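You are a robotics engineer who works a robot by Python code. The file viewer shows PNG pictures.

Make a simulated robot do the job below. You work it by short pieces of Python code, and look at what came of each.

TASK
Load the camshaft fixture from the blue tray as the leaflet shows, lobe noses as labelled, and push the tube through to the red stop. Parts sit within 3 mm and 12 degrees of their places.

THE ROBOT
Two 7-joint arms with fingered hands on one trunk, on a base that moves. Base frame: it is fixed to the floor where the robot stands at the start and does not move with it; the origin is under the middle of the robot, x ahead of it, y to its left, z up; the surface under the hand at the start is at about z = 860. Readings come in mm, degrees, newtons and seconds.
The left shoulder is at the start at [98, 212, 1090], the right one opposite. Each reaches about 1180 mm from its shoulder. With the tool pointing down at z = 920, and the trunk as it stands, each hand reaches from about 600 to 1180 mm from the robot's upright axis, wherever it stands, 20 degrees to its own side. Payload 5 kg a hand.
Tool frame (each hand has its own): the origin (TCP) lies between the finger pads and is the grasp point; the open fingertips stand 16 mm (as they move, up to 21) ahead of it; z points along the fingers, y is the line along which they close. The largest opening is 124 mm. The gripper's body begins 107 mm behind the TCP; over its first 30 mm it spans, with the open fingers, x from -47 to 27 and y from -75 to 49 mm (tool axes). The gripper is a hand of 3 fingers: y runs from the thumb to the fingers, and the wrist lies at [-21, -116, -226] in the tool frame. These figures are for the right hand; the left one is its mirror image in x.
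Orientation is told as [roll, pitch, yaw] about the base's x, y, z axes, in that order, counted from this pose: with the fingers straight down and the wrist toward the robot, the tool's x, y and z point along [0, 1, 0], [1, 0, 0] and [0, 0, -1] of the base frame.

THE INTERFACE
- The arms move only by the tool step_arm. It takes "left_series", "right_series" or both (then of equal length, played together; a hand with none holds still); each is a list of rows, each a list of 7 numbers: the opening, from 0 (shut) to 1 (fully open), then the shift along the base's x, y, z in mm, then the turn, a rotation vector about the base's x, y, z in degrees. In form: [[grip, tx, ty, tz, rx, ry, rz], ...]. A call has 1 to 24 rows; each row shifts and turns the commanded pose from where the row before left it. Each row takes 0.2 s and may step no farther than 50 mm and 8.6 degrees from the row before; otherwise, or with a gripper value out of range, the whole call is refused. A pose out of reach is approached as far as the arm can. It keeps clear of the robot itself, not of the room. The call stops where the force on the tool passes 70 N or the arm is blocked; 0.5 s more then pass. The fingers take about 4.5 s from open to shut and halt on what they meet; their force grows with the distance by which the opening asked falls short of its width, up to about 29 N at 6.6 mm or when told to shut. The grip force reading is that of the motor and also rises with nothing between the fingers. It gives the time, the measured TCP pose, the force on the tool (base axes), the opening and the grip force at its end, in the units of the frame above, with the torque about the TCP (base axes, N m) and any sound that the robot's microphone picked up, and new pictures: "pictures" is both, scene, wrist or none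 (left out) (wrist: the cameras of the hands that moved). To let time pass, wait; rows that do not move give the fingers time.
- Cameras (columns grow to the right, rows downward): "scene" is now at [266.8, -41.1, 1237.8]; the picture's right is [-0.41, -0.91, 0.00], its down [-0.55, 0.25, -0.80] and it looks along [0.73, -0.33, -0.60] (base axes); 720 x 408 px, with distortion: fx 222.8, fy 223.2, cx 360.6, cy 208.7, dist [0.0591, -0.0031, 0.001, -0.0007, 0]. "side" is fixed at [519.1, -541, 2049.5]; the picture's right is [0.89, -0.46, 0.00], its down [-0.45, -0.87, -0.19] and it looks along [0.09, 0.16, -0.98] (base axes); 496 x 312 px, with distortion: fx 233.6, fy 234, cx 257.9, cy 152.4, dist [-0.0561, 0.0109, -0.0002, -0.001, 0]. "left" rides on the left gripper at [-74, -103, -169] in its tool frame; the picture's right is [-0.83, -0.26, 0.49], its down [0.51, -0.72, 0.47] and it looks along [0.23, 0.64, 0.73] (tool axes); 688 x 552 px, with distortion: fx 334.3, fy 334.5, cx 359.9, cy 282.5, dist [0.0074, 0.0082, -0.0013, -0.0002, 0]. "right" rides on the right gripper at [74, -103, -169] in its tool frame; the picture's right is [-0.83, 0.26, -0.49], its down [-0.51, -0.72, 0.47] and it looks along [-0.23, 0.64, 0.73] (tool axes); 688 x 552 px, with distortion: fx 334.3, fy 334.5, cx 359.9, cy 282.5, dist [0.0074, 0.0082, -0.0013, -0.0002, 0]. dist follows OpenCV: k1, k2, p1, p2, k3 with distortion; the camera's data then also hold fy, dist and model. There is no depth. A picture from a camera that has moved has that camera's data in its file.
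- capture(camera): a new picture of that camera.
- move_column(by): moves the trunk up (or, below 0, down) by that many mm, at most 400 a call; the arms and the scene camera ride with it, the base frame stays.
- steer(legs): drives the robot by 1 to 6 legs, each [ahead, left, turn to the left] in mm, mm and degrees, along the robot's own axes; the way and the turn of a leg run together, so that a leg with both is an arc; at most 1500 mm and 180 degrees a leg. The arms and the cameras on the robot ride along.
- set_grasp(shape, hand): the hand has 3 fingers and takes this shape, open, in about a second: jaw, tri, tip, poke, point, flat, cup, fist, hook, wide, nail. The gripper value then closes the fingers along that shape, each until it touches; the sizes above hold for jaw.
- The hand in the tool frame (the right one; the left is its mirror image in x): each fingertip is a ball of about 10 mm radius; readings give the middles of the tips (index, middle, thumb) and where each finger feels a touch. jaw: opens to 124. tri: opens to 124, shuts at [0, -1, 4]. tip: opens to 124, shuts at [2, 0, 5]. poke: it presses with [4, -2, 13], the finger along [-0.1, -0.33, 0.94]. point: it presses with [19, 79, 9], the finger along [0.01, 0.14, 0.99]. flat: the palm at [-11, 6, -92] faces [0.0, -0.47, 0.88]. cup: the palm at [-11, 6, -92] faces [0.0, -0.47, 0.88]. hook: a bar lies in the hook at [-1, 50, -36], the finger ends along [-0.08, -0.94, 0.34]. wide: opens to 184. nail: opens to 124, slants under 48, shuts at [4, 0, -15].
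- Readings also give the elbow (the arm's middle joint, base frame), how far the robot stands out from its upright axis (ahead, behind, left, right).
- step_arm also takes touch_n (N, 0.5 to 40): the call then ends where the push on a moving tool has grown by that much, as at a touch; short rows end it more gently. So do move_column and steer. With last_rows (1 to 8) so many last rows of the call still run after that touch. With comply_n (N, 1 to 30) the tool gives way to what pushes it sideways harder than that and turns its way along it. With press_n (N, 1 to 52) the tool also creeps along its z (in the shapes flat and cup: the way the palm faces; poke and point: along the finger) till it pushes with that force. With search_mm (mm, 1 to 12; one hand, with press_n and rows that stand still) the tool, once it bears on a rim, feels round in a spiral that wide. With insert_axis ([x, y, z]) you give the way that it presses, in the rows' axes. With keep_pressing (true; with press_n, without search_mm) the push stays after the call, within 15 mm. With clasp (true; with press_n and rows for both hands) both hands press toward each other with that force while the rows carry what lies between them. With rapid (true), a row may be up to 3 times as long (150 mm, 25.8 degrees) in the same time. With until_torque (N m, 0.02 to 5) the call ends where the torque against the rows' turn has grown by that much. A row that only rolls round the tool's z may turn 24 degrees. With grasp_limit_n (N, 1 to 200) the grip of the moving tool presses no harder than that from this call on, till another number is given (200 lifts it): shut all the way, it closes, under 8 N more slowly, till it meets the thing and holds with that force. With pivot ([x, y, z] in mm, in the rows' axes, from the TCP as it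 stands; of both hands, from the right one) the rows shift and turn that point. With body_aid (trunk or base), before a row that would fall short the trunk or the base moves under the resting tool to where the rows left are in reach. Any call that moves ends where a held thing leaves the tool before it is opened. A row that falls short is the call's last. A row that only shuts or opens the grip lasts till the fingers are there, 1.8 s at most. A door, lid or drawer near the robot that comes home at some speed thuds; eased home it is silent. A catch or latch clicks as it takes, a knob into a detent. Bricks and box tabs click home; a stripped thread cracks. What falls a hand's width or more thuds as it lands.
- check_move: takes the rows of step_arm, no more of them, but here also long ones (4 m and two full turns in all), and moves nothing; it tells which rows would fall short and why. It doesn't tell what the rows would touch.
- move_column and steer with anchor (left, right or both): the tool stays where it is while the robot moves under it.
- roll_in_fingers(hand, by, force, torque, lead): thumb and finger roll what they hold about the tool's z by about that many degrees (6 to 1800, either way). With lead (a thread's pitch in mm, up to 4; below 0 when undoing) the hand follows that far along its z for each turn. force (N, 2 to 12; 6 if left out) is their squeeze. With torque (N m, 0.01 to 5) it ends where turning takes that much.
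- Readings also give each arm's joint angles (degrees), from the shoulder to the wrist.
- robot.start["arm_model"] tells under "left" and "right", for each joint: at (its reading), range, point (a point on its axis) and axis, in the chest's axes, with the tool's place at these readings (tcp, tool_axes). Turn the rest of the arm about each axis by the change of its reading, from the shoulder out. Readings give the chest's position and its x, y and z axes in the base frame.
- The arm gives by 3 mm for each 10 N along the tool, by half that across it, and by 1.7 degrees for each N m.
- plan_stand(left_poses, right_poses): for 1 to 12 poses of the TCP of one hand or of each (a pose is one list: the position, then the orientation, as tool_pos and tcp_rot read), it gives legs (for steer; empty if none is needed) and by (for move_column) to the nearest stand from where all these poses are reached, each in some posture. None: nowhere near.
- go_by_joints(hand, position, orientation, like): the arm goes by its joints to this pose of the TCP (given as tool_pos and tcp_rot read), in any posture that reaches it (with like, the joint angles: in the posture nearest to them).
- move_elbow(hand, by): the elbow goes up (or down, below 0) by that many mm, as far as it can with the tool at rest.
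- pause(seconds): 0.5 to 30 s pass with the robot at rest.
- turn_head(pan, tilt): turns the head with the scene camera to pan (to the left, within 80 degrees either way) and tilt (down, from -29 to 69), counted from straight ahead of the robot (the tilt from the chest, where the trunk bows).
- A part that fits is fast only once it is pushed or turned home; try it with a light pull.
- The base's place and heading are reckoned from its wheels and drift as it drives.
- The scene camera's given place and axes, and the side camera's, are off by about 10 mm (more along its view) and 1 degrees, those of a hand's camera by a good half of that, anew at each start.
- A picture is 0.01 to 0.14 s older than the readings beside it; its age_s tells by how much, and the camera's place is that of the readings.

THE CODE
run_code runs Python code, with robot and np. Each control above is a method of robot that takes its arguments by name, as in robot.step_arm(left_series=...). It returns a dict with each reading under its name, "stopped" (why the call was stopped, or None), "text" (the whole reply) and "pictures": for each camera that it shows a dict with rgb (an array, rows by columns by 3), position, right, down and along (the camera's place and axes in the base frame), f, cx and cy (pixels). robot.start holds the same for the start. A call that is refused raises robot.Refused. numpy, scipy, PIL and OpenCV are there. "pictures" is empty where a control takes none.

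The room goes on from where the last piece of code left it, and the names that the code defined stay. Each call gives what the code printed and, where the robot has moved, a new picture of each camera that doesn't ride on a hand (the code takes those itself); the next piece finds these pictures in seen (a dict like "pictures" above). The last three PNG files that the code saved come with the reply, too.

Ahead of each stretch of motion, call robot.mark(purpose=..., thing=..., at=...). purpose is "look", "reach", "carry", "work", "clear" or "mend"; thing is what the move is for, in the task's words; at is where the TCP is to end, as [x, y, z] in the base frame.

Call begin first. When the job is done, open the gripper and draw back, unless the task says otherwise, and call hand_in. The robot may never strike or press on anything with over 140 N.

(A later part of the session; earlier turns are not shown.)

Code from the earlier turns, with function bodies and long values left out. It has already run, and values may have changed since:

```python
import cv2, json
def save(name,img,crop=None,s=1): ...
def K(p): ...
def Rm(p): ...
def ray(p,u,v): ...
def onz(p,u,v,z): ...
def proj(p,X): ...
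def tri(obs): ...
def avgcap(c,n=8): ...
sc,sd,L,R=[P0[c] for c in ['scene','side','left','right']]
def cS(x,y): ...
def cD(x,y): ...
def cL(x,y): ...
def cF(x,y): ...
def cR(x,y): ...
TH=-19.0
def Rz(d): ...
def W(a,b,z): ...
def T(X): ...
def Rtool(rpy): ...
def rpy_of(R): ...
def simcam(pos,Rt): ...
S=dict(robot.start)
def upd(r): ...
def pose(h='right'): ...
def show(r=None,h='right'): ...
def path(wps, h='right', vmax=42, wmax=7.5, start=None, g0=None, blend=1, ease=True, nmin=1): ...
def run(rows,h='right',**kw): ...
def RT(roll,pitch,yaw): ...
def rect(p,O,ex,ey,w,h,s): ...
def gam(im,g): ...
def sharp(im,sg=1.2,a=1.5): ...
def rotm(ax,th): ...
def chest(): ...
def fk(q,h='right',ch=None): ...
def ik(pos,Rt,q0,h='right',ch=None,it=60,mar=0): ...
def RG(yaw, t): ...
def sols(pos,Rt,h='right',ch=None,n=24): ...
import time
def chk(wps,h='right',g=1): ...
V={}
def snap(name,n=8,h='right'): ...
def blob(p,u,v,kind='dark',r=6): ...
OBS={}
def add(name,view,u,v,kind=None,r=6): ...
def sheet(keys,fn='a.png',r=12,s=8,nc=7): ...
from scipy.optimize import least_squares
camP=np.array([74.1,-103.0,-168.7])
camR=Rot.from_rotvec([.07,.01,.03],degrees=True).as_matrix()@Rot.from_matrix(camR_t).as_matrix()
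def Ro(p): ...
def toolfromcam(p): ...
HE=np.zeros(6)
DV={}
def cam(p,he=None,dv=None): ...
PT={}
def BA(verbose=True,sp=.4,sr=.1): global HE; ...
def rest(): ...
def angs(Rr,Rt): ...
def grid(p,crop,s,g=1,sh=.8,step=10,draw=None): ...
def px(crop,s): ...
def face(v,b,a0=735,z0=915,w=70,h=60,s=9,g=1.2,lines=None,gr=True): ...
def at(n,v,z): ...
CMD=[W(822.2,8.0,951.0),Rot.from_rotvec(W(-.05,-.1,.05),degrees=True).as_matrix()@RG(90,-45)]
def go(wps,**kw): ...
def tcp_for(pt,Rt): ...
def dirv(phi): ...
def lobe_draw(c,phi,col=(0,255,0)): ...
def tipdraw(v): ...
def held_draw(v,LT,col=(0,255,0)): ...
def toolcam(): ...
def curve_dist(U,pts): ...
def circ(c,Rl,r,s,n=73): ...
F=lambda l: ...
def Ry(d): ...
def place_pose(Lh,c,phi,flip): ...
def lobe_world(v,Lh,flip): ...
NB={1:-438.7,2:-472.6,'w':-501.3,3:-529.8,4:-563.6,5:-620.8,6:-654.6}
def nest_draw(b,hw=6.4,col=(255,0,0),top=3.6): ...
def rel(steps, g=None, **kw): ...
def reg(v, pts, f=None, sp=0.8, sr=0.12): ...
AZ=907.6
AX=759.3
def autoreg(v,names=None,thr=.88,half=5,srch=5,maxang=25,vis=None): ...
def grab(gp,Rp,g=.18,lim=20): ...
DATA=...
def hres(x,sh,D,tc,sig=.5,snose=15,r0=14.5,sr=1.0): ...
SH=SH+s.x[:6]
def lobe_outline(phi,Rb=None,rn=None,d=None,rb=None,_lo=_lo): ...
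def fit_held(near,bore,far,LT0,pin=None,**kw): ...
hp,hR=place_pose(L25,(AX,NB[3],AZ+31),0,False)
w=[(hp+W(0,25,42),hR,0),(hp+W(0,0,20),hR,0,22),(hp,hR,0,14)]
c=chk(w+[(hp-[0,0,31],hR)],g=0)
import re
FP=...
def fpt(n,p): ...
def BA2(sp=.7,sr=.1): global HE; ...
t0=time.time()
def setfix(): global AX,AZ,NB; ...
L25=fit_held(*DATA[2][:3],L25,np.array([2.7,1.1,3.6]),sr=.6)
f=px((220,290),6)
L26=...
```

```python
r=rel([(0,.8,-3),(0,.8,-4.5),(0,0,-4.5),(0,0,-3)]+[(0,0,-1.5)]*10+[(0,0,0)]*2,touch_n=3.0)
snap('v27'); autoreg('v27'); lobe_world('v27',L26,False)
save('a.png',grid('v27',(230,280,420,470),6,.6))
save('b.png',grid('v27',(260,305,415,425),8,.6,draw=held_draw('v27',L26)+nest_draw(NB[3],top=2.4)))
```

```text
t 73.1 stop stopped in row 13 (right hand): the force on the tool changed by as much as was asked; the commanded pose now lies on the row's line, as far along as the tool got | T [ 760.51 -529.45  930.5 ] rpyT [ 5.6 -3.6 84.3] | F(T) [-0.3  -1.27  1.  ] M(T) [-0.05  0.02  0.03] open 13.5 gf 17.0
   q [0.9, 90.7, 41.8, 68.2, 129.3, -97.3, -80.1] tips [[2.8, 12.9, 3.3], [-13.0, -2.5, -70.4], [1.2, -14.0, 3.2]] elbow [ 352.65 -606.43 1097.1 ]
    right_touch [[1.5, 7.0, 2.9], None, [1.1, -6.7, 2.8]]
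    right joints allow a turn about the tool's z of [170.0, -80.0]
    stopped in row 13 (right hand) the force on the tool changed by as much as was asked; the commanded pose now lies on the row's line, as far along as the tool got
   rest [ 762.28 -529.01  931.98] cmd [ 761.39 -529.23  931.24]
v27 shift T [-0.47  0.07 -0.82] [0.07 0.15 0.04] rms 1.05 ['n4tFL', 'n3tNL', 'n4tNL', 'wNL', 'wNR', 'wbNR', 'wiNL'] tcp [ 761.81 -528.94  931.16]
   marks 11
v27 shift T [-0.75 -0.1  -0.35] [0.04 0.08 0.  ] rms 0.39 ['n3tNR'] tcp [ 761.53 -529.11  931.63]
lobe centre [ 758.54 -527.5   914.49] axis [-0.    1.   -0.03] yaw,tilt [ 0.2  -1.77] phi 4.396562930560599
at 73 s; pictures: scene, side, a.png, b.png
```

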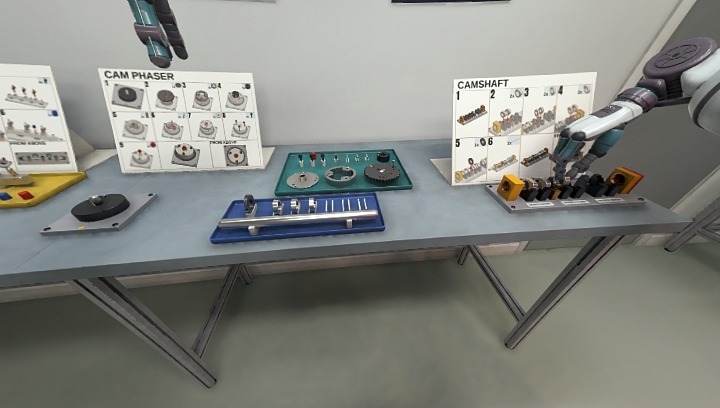

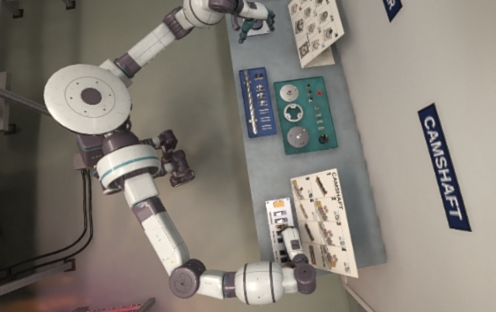

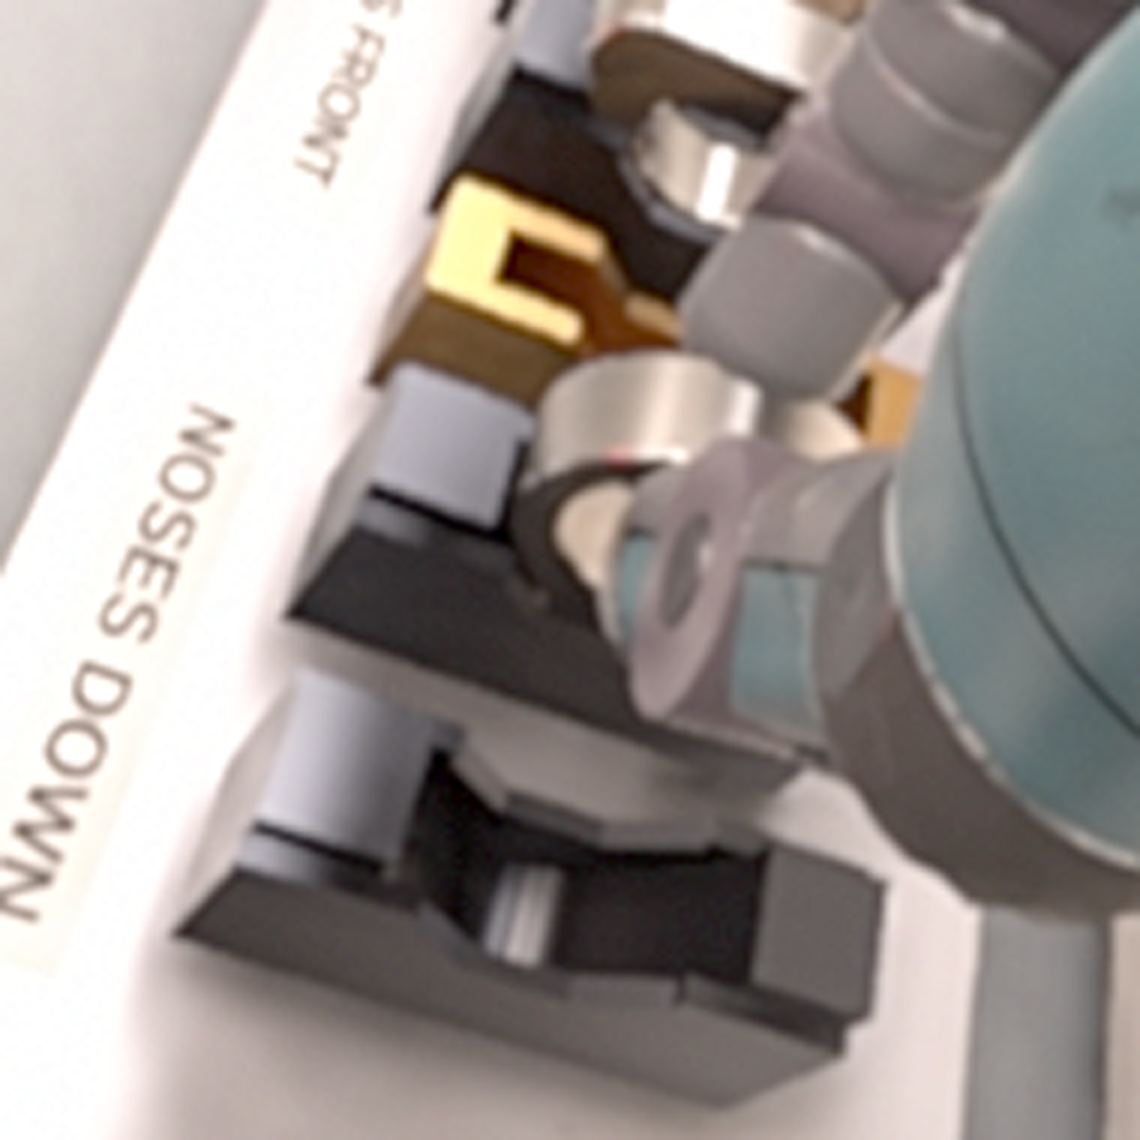

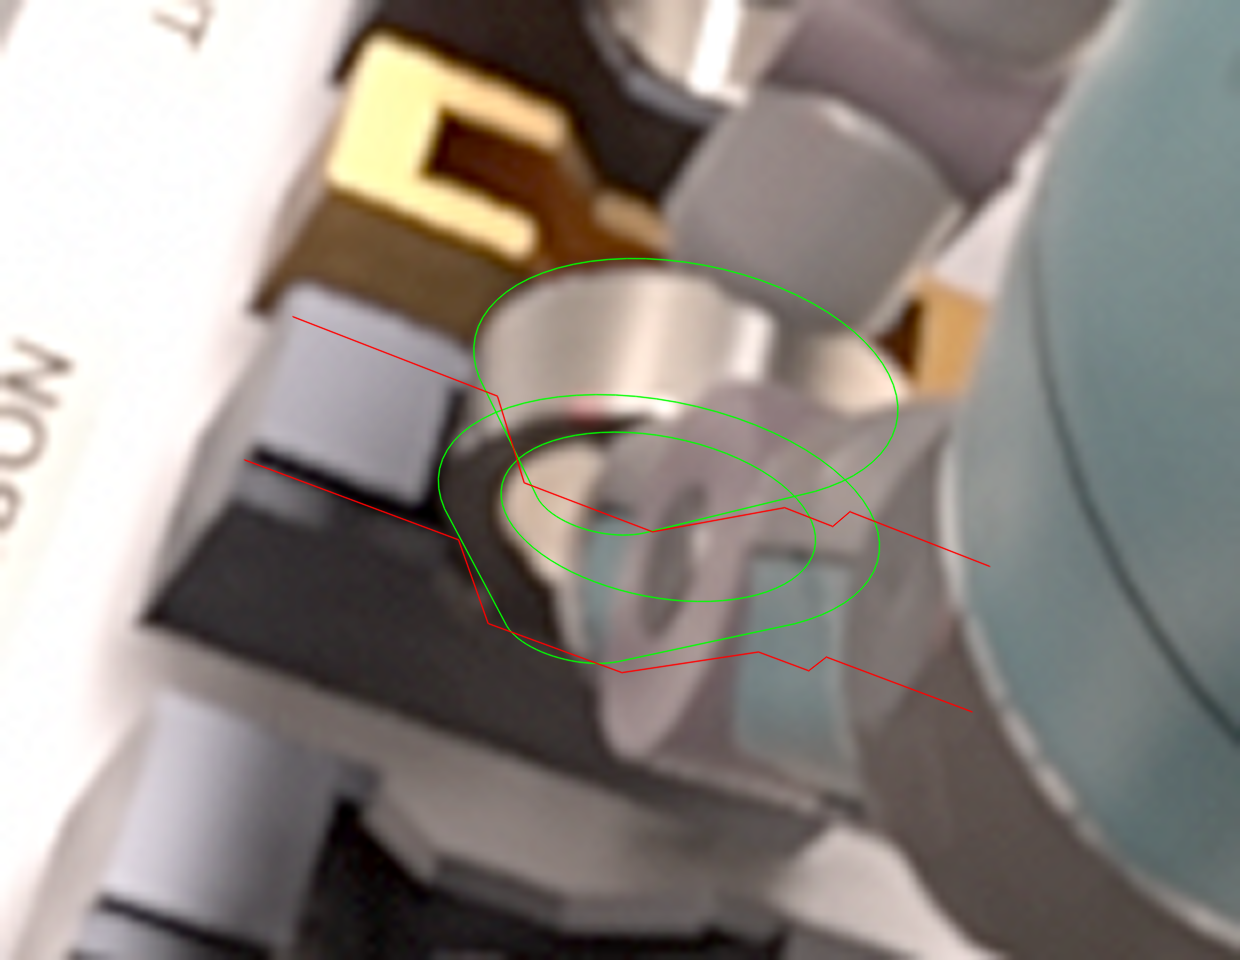

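```python
r=rel([(.2,-1,-.3),(.2,-.6,-.8),(0,0,-1.2),(0,0,-1.2),(0,0,-1.2),(0,0,-1.2),(0,0,0),(0,0,0)],touch_n=3.5)
snap('v28'); autoreg('v28'); lobe_world('v28',L26,False)
save('a.png',grid('v28',(230,280,420,470),6,.5))
```

```text
t 74.9 stop None | T [ 762.96 -531.04  925.1 ] rpyT [ 5.6 -3.6 84.3] | F(T) [-0.61  0.53  0.1 ] M(T) [-0.01 -0.03  0.  ] open 13.5 gf 16.7
   q [0.6, 90.7, 41.4, 67.9, 129.5, -96.9, -80.7] tips [[2.8, 12.9, 3.3], [-13.0, -2.5, -70.4], [1.2, -14.0, 3.2]] elbow [ 352.65 -606.43 1097.1 ]
    left_mean force [-0.4, 0.06, -0.12]
    right_mean force [-0.32, -0.09, -0.13]
    right_touch [[3.2, 7.6, 4.2], None, [1.0, -4.3, 3.2]]
    right joints allow a turn about the tool's z of [170.0, -80.0]
   rest [ 761.69 -529.9   926.45] cmd [ 761.79 -530.83  925.34]
v28 shift T [ 0.59 -0.61 -0.62] [ 0.02  0.16 -0.01] rms 1.11 ['n3tNL', 'n4tNL', 'wNL', 'wNR', 'wbNR'] tcp [ 762.28 -530.51  925.82]
   marks 11
v28 shift T [ 0.28 -0.72 -0.28] [-0.01  0.05  0.  ] rms 0.41 ['n3tNR'] tcp [ 761.97 -530.63  926.16]
lobe centre [ 758.96 -529.    909.02] axis [-0.    1.   -0.03] yaw,tilt [ 0.26 -1.71] phi 4.347475956795939
at 75 s; pictures: scene, side, a.png
```

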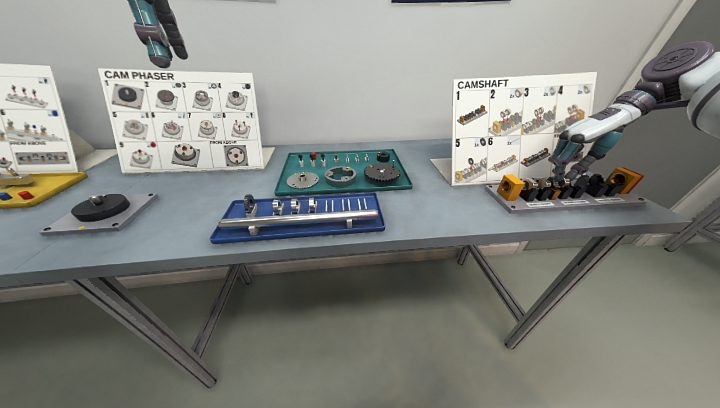

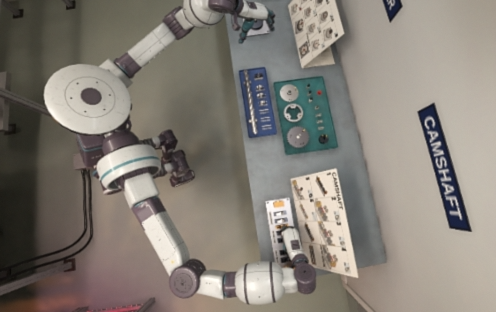

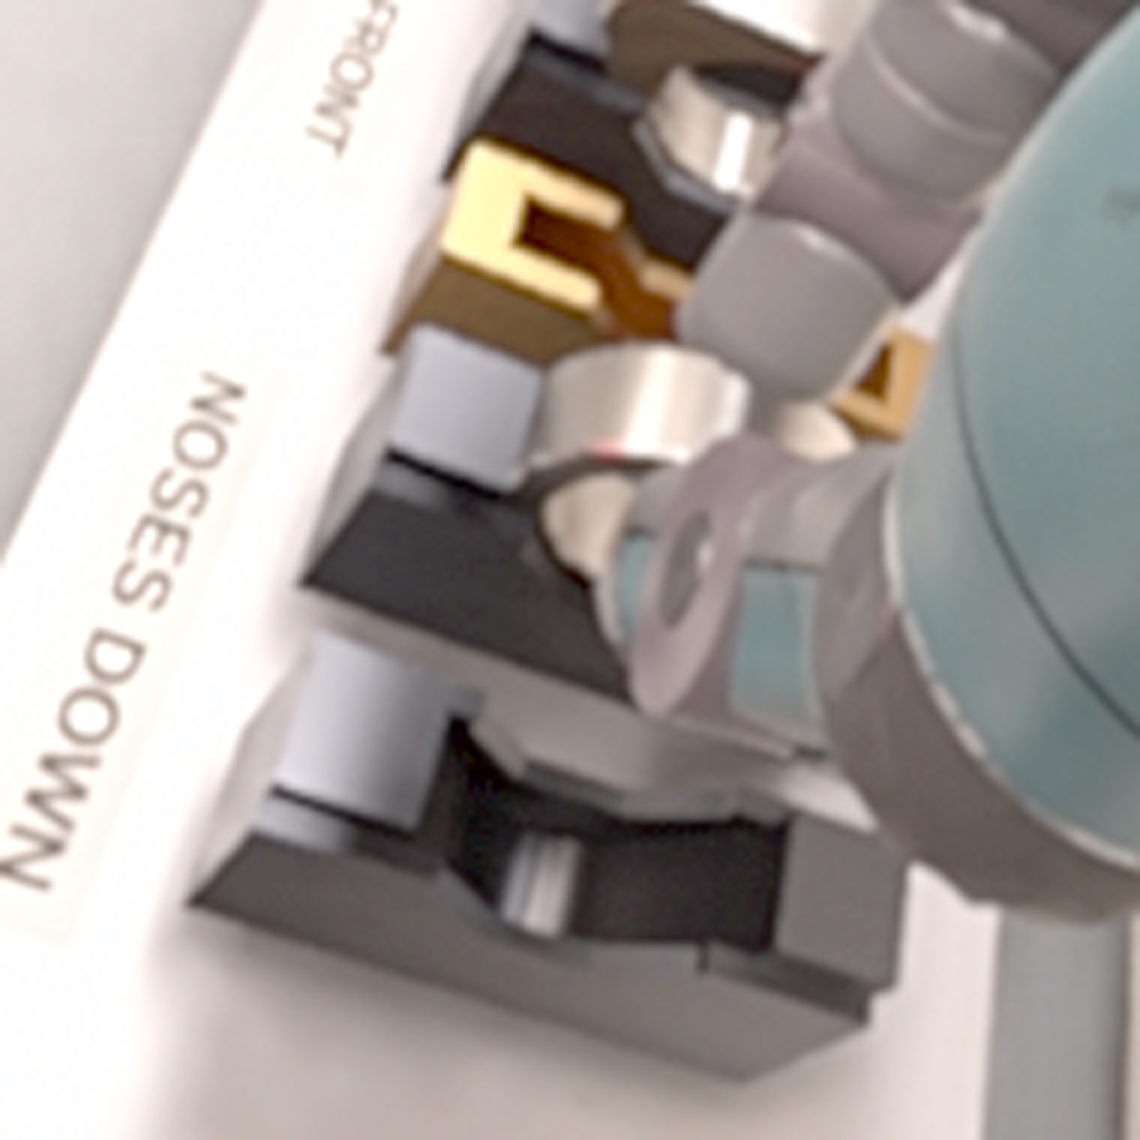

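```python
for k in [k for k in OBS if k[0] in('n3tNL','n4tNL','wNL','wNR','wbNR') and k[1]=='v26']: del OBS[k]
robot.mark(purpose='clear',thing='third cam lobe, now in its nest',at=(CMD[0]+W(0,0,42)).tolist())
r=rel([(0,0,0,.17),(0,0,0,.17),(0,0,6,.17),(0,0,16,.17),(0,4,22,.17)])
snap('v29'); autoreg('v29')
save('a.png',grid('v29',(220,300,400,480),6,.55,draw=lobe_draw(np.array([AX,NB[3],AZ]),0)))
Rp=RG(90,42); lc=np.array([763.4,137.8,882.3]); gp=tcp_for(W(*(lc+14.7*dirv(238))),Rp); print(T(gp))
CMD[0]=cam('v29')['tp']
w=[(W(757,-470,995),RG(86,-3),.18),(W(745,-200,1000),RG(90,12),.18),(W(732,100,972),RG(90,39),.18),(gp+W(-14,0,48),Rp,.18),(gp+W(-7,0,18),Rp,.18,18)]
c=chk(w+[(gp,Rp),(gp+[0,0,60],Rp)]); print(c['text'],len(path(w,start=CMD,wmax=8.5)))
robot.mark(purpose='reach',thing='fourth cam lobe on the blue tray',at=gp.tolist())
if 'every row is in reach' in c['text']:
    r=go(w,wmax=8.5,hold=1); snap('v30'); autoreg('v30',thr=.8)
    save('b.png',grid('v30',(250,260,430,440),6,1.,draw=lobe_draw(lc,58)+lobe_draw(lc+[0,44.2,0],58)))
    save('c.png',grid('v15',(250,240,410,440),5,1.2,draw=lobe_draw(lc,58)+lobe_draw(lc-[0,44.2,0],58)+lobe_draw(lc-[0,88.4,0],58)))
```

```text
t 77.2 stop None | T [ 762.67 -528.07  968.8 ] rpyT [ 5.5 -3.6 84.3] | F(T) [ 0.1  -0.28 -0.3 ] M(T) [0.03 0.02 0.01] open 19.7 gf 0.0
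   q [3.2, 92.1, 42.8, 67.1, 129.3, -100.0, -78.0] tips [[2.1, 19.7, 4.2], [-12.8, -4.7, -56.3], [-0.1, -21.9, 4.0]] elbow [ 359.53 -604.91 1111.5 ]
    right joints allow a turn about the tool's z of [160.0, -80.0]
   rest [ 763.12 -528.33  968.64] cmd [ 761.79 -526.83  969.34]
v29 shift T [-0.41  0.52  1.08] [ 0.08  0.03 -0.01] rms 0.44 ['n2bNR'] tcp [ 762.72 -527.81  969.72]
   marks 12
v29 shift T [-0.39  0.56  0.95] [0.06 0.03 0.  ] rms 0.37 [] tcp [ 762.73 -527.77  969.58]
[749.45 137.8  894.27]
every row is in reach
right fingertips at the last pose, as now bent (base frame): [[761.0, -94.0, 950.0], [725.0, -107.0, 1006.0], [748.0, -134.0, 952.0]] 19
t 81.6 stop None | T [742.29 141.15 911.6 ] rpyT [-41.7  -0.1  89.9] | F(T) [ 0.95 -0.62 -0.1 ] M(T) [-0.02  0.02  0.03] open 19.7 gf 0.1
   q [-22.0, 132.3, 52.6, 125.6, 42.8, -37.1, 22.0] tips [[2.3, 20.9, 5.0], [-12.8, -4.7, -56.3], [-0.1, -21.9, 4.0]] elbow [ 556.27 -387.51 1253.7 ]
    right joints allow a turn about the tool's z of [100.0, -20.0]
   rest [742.87 140.09 911.33] err [ 0.42  2.29 -0.95] [-0.09  0.28 -0.09]
v30 shift T [-1.14  0.04 -0.33] [-0.02 -0.04  0.02] rms 0.5 ['l4n'] tcp [741.73 140.14 911.  ]
   marks 6
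v30 shift T [-0.95  0.01 -0.37] [-0.01 -0.03  0.04] rms 0.42 [] tcp [741.92 140.1  910.96]
at 82 s; pictures: scene, side, a.png, b.png, c.png
```

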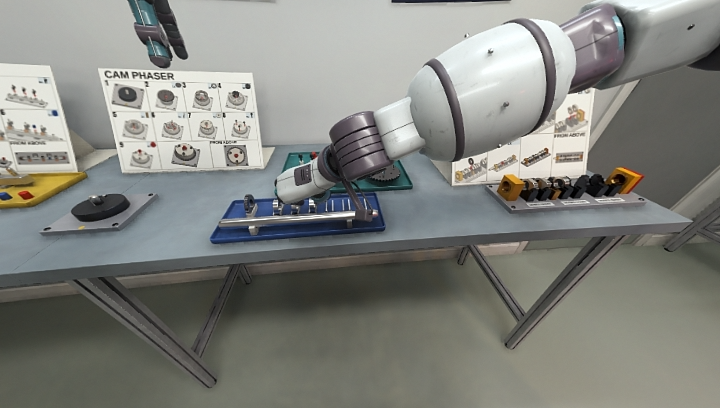

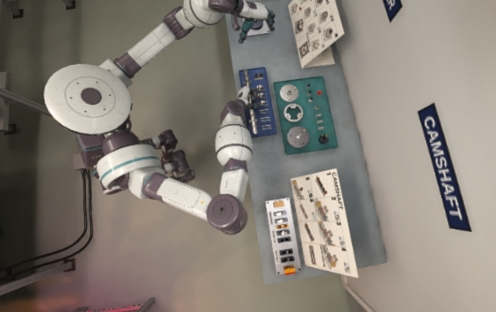

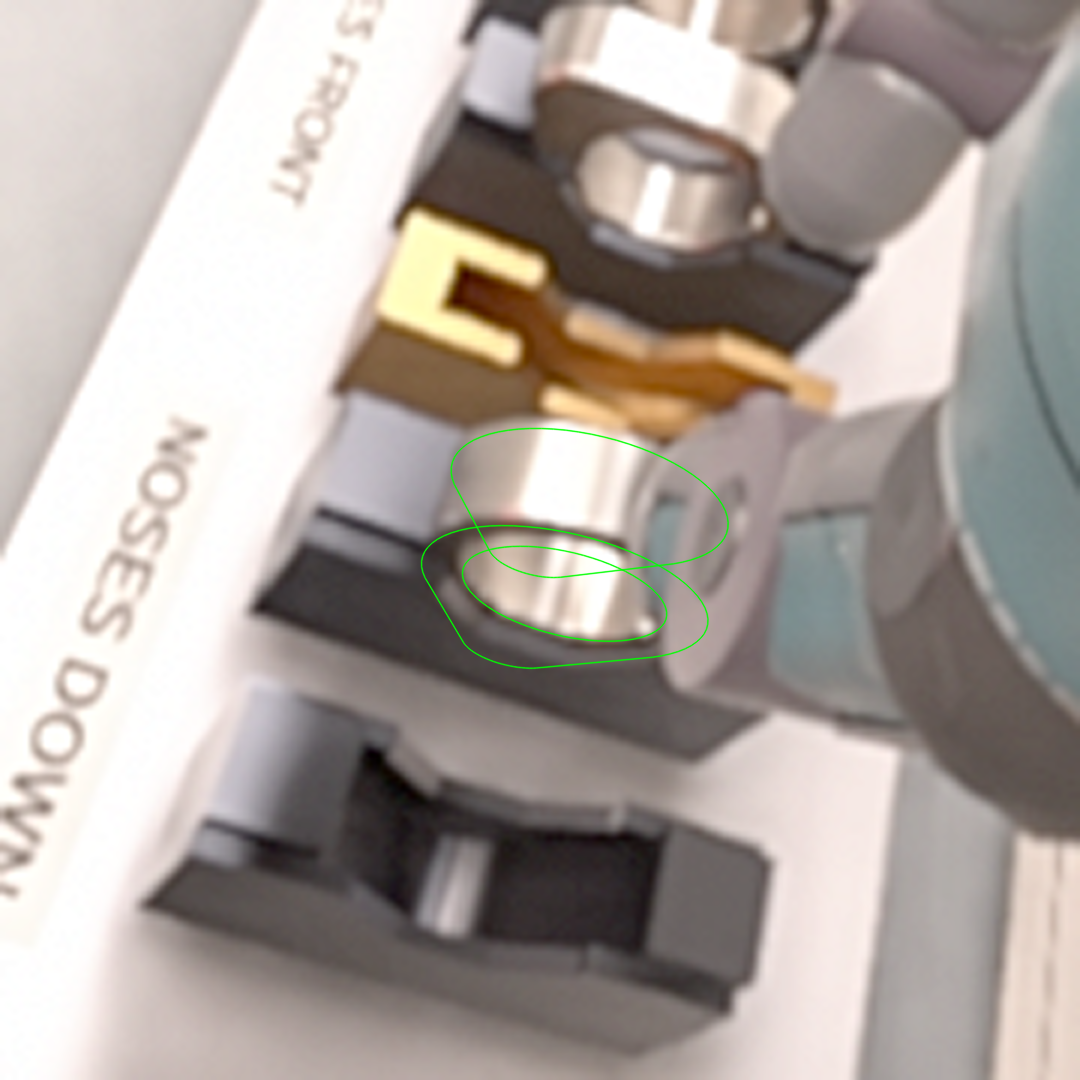

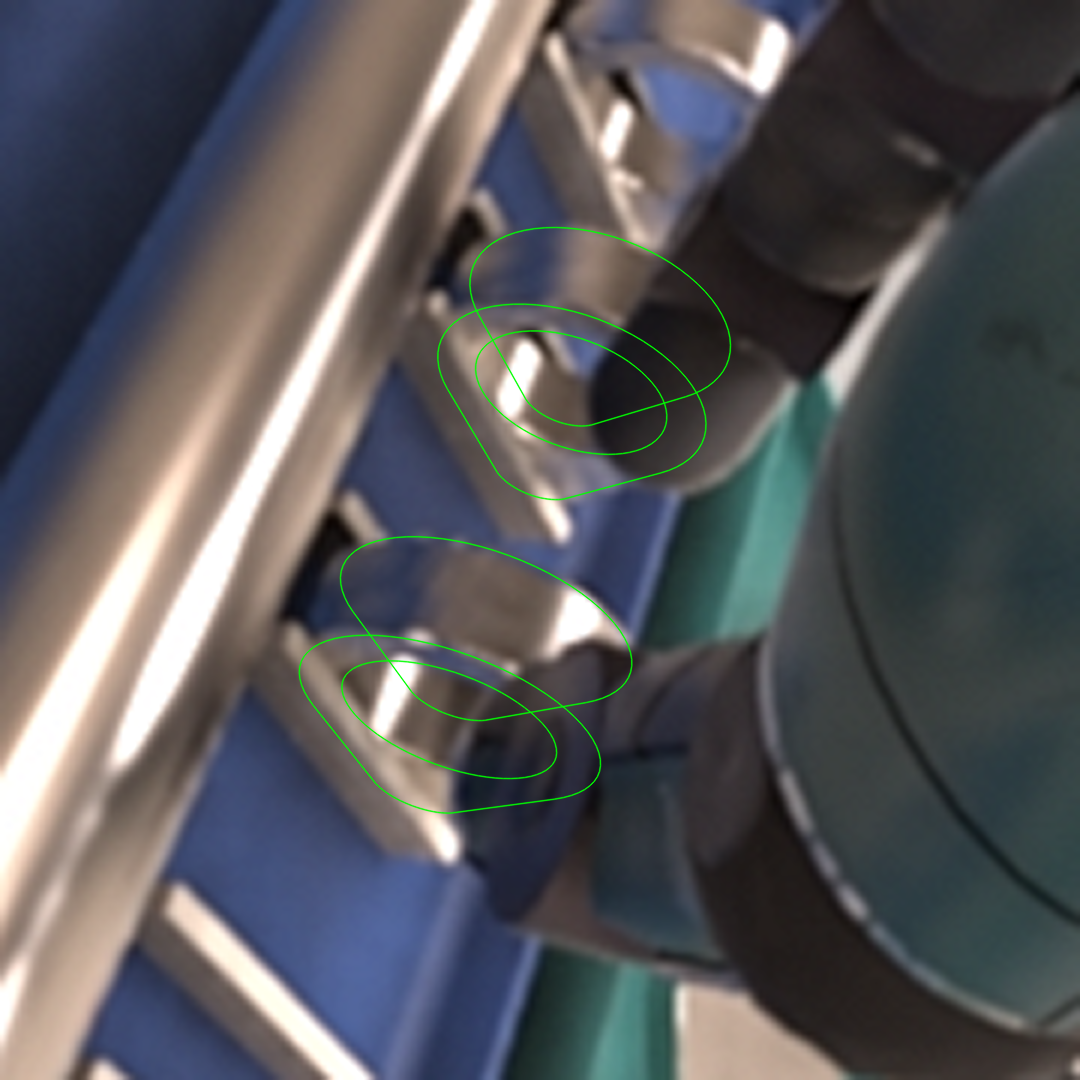

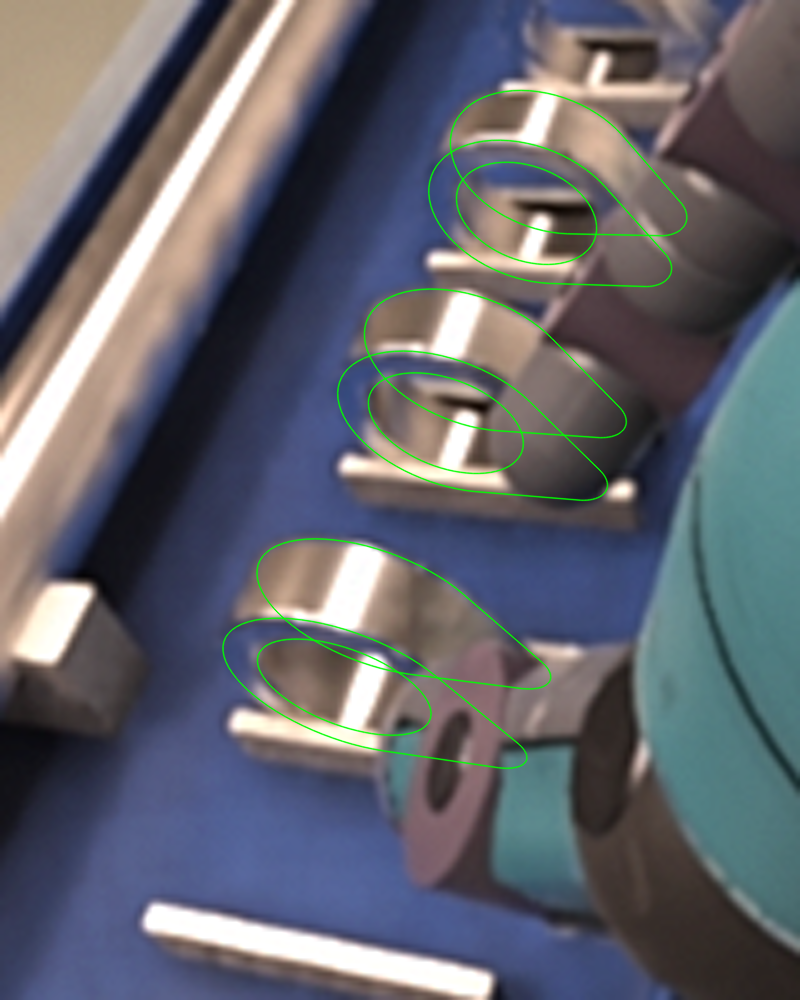

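```python
c=cam('v30'); CMD[0],CMD[1]=c['tp']+W(.2,-.3,.3),c['tR']
r=grab(gp,Rp,lim=17); snap('v31')
save('a.png',grid('v31',(270,280,410,430),5,.8,draw=lobe_draw(lc,58)))
def holding():
    t=S.get('right_touch') if 'right_touch' in r else None
    return t is not None and t[0] is not None and t[2] is not None and 6<t[0][1]-t[2][1]<15
if holding():
    robot.mark(purpose='carry',thing='fourth cam lobe to the other NOSES DOWN nest',at=W(AX,NB[4],AZ+20).tolist())
    r=go([(gp+W(0,0,12),Rp,0,8),(gp+W(0,0,45),Rp,0,22),(W(750,80,980),RG(90,28),0),(W(752,-200,1000),RG(88,-2),0)],wmax=8); snap('v32')
    save('b.png',grid('v32',(285,305,415,415),9,1.0))
    save('c.png',grid('v32',(285,305,415,415),6,1.0,draw=held_draw('v32',L25)))
```

```text
t 84.3 stop None | T [748.54 138.34 895.  ] rpyT [-42.2   0.   89.8] | F(T) [0.06 0.13 0.7 ] M(T) [ 0.    0.02 -0.01] open 7.0 gf 16.7
   q [-24.1, 132.0, 52.5, 125.0, 39.6, -36.9, 22.9] tips [[2.5, 13.4, 4.7], [-12.6, -5.0, -69.0], [-0.1, -14.2, 2.6]] elbow [ 561.56 -388.75 1240.3 ]
    left_mean force [0.34, -0.03, -0.27]
    right_mean force [0.17, 0.28, 0.11]
    right_touch [[1.9, 6.5, 5.7], None, [0.5, -5.1, 4.0]]
    right joints allow a turn about the tool's z of [100.0, -20.0]
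t 87.4 stop None | T [ 752.91 -201.77 1002.6 ] rpyT [ 1.7 -0.5 87.8] | F(T) [-0.56 -0.51 -1.  ] M(T) [ 0.03  0.02 -0.01] open 7.3 gf 16.6
   q [-2.8, 103.7, 46.6, 99.9, 131.6, -72.0, -52.1] tips [[2.5, 13.4, 4.7], [-12.2, -3.4, -71.2], [1.0, -12.4, 3.0]] elbow [ 411.42 -566.1  1179.2 ]
    right_touch [[1.4, 7.4, 4.8], None, [0.3, -4.9, 4.3]]
    right joints allow a turn about the tool's z of [220.0, -130.0]
   rest [ 754.17 -201.56 1002.  ] err [ 2.17 -1.56  2.  ] [ 0.36 -0.37 -0.06]
at 87 s; pictures: scene, side, a.png, b.png, c.png
```

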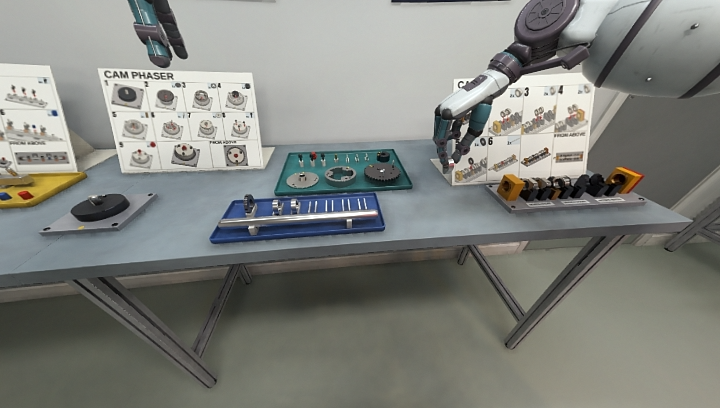

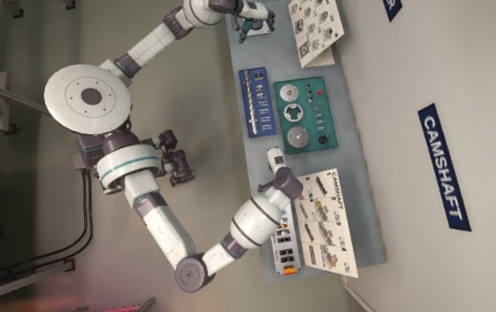

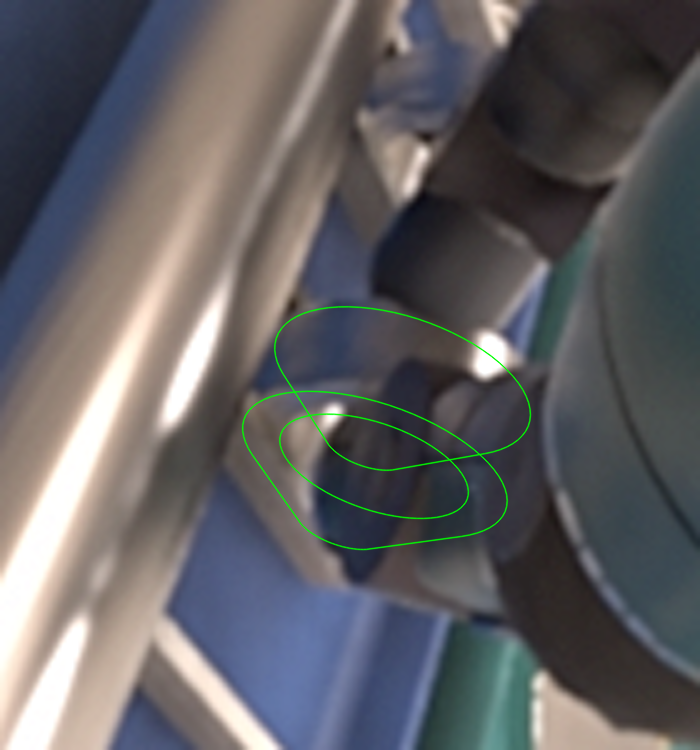

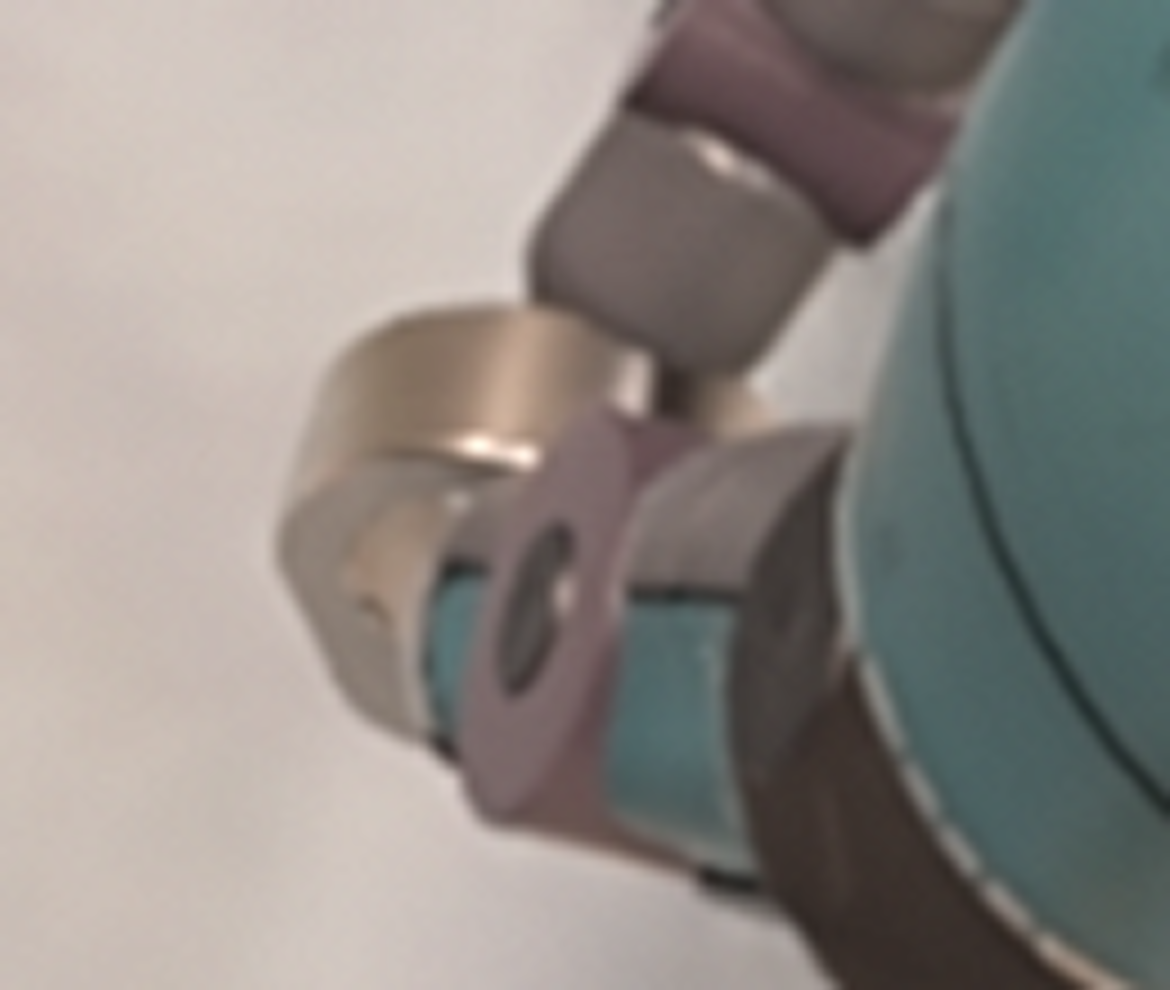

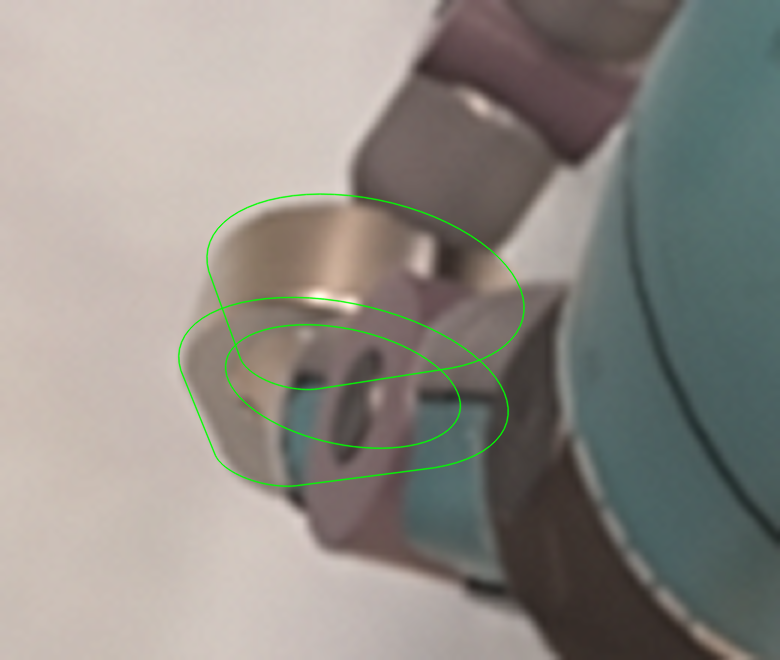

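```python
f=px((285,305),9)
L32=fit_held(F([(278,545),(305,497),(360,463),(440,453),(520,469),(298,615),(335,688),(372,722),(412,742)]),F([(340,565),(372,518),(430,497),(358,612),(395,648)]),F([(338,362),(395,320),(465,304),(530,307),(750,387),(778,420)]),L25,np.array([1.4,1.0,4.2]),sr=.6)
hp,hR=place_pose(L32,(AX,NB[4],AZ+20),0,False); print(T(hp),rpy_of(Rz(-TH)@hR))
w=[(hp+W(0,18,55),hR,0),(hp+W(0,0,34),hR,0,22),(hp,hR,0,14)]
c=chk(w+[(hp-[0,0,20],hR)],g=0); print(c['text'])
if 'every row is in reach' in c['text']:
    CMD[0]=CMD[0]+W(1,-.8,1.5)
    r=go(w,hold=2); snap('v33'); autoreg('v33')
    lobe_world('v33',L32,False)
    save('a.png',grid('v33',(220,270,430,470),6,.55))
    save('b.png',grid('v33',(260,305,415,425),8,.6,draw=held_draw('v33',L32)+nest_draw(NB[4],top=2.4)))
```

```text
centre [ 0.63  0.19 17.96] axis [0.09 0.99 0.09] x [-0.85 -0.27  0.51  0.92 -0.05  2.78] 
 sd [0.35 0.42 0.78 0.77 1.58 1.71] rms 0.5526528417636613 pinch r,phi 13.798482688299437 175.32347048537207 -0.35637621605817366
[ 762.02 -565.43  943.94] [ 8.   -4.39 84.37]
every row is in reach
right fingertips at the last pose, as now bent (base frame): [[538.0, -768.0, 919.0], [553.0, -798.0, 990.0], [529.0, -793.0, 919.0]]
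t 90.5 stop None | T [ 760.31 -566.96  943.  ] rpyT [ 8.  -4.6 84.2] | F(T) [ 0.19  0.38 -1.6 ] M(T) [-0.02 -0.02  0.03] open 7.1 gf 16.7
   q [-0.7, 94.2, 40.0, 59.2, 133.3, -101.9, -84.6] tips [[2.5, 13.4, 4.7], [-12.2, -3.4, -71.2], [-0.2, -12.9, 2.9]] elbow [ 372.21 -599.06 1118.9 ]
    left_mean force [0.11, -0.04, 0.1]
    right_mean force [-0.13, 0.1, -0.77]
    right_touch [[2.1, 7.1, 4.8], None, [-0.2, -4.8, 4.4]]
    right joints allow a turn about the tool's z of [170.0, -30.0]
   rest [ 761.77 -566.68  943.58] err [-0.25 -1.25 -0.36] [ 0.11 -0.04 -0.18]
v33 shift T [-0.33  0.05  0.37] [-0.06 -0.02  0.09] rms 0.93 ['n3tNR', 'n4bFR'] tcp [ 761.45 -566.63  943.95]
   marks 6
v33 shift T [-0.46 -0.09  0.09] [-0.01 -0.01  0.04] rms 0.41 [] tcp [ 761.32 -566.76  943.67]
lobe centre [ 758.38 -564.88  926.05] axis [0. 1. 0.] yaw,tilt [-0.14  0.11] phi 0.049503422928085954
at 91 s; pictures: scene, side, a.png, b.png
```

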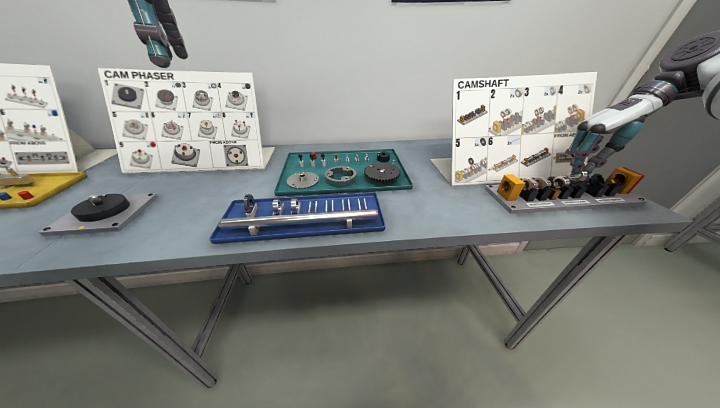

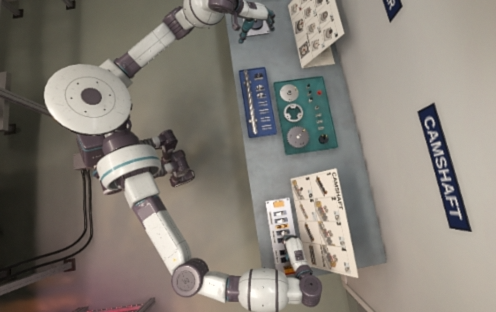

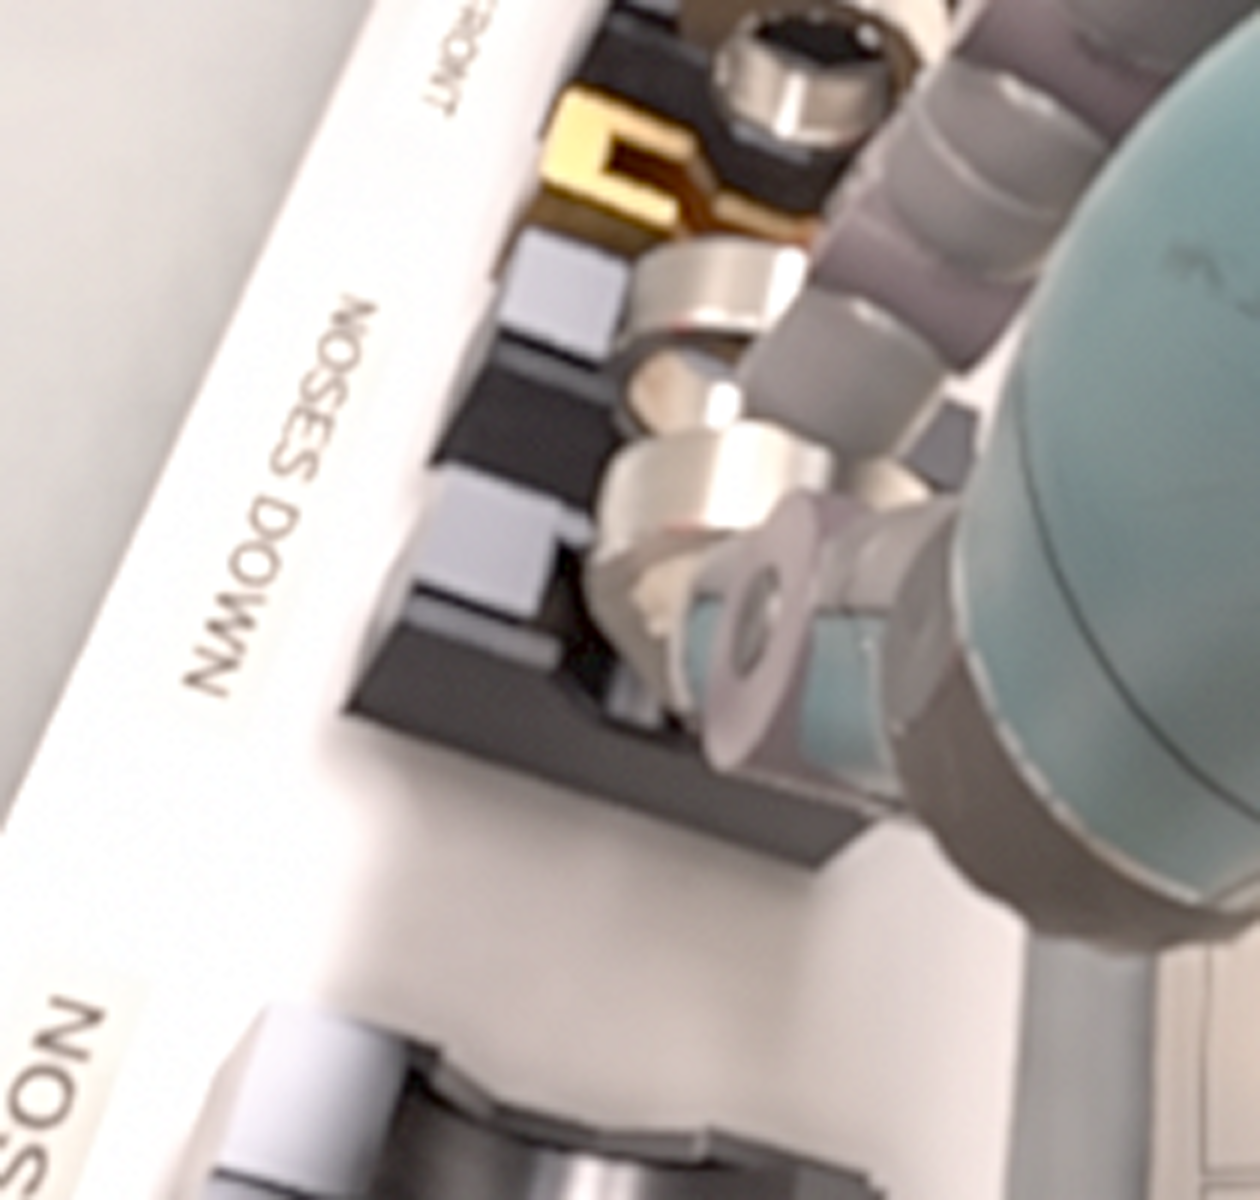

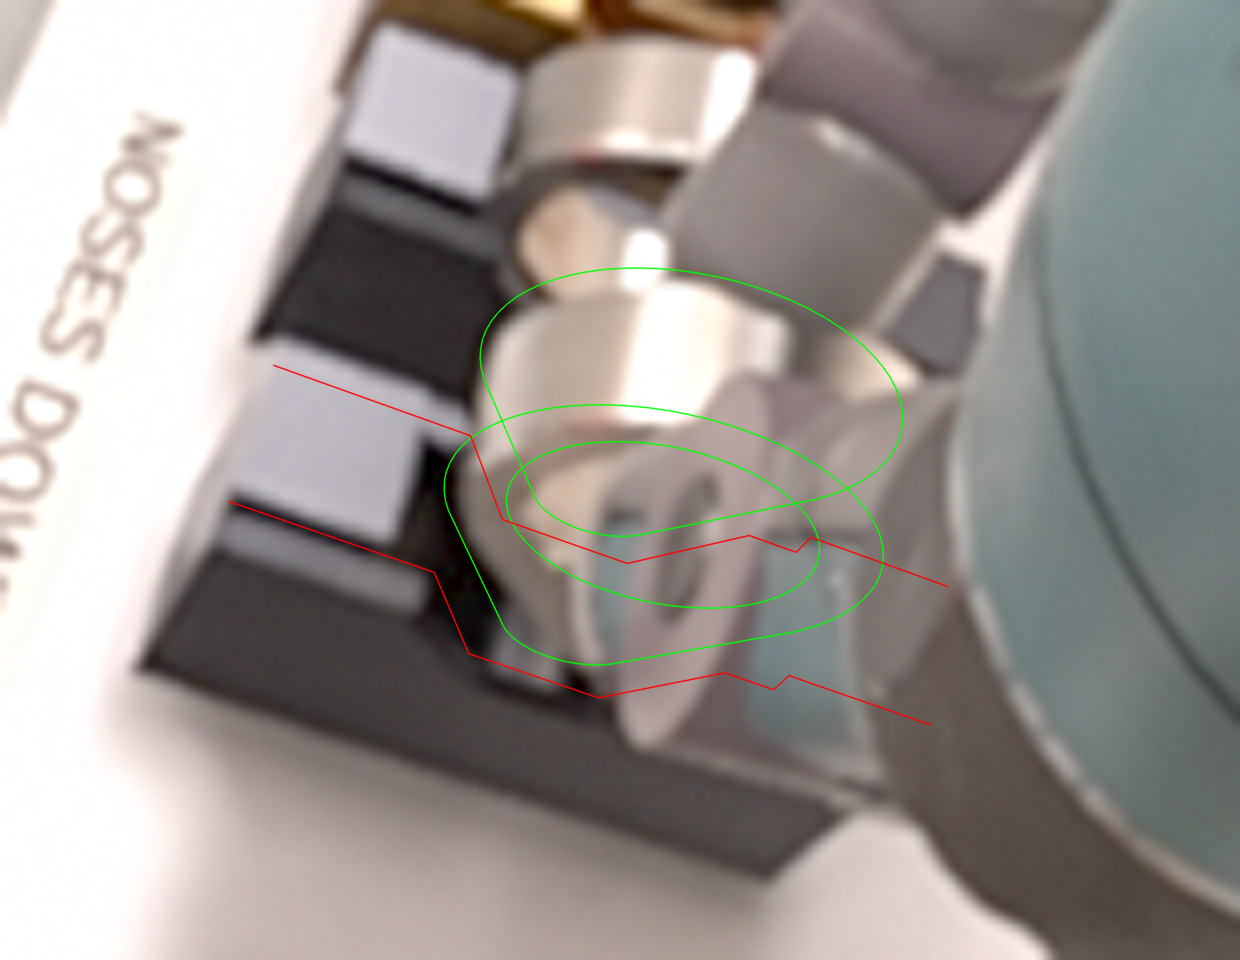

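```python
reg('v33',dict(n4bNR=(338,712),n4bFR=(817,872),n4tNR=(412,577),n3bNR=(426,463),n3tNR=(498,322),n5tNR=(218,1165),n5tFL=(872,1174)),px((220,270),6))
f=px((260,305),8)
L33=fit_held(F([(460,502),(485,462),(540,438),(610,428),(670,430),(470,548),(503,598),(543,643),(580,677)]),F([(520,520),(545,482),(600,463),(540,562)]),F([(505,324),(560,294),(630,282),(700,286),(885,350),(913,380)]),L32,np.array([1.1,.9,4.3]),sr=.6)
lobe_world('v33',L33,False)
save('b.png',grid('v33',(260,305,415,425),8,.6,draw=held_draw('v33',L33)+nest_draw(NB[4],top=2.4)))
```

```text
v33 shift T [-0.19  0.1   0.53] [-0.05  0.03  0.11] rms 0.72 ['n5tFL'] tcp [ 761.58 -566.57  944.11]
centre [-0.06 -0.32 17.26] axis [0.18 0.98 0.12] x [-0.69 -0.51 -0.69  1.57 -5.2   6.59] 
 sd [0.39 0.44 0.85 0.95 1.54 2.36] rms 0.5569406130307151 pinch r,phi 13.071970051437752 170.11208018642046 -0.10513619928322676
lobe centre [ 759.35 -565.34  927.04] axis [-0.09  1.   -0.01] yaw,tilt [ 5.28 -0.83] phi 6.958933337269607
at 91 s; pictures: b.png
```

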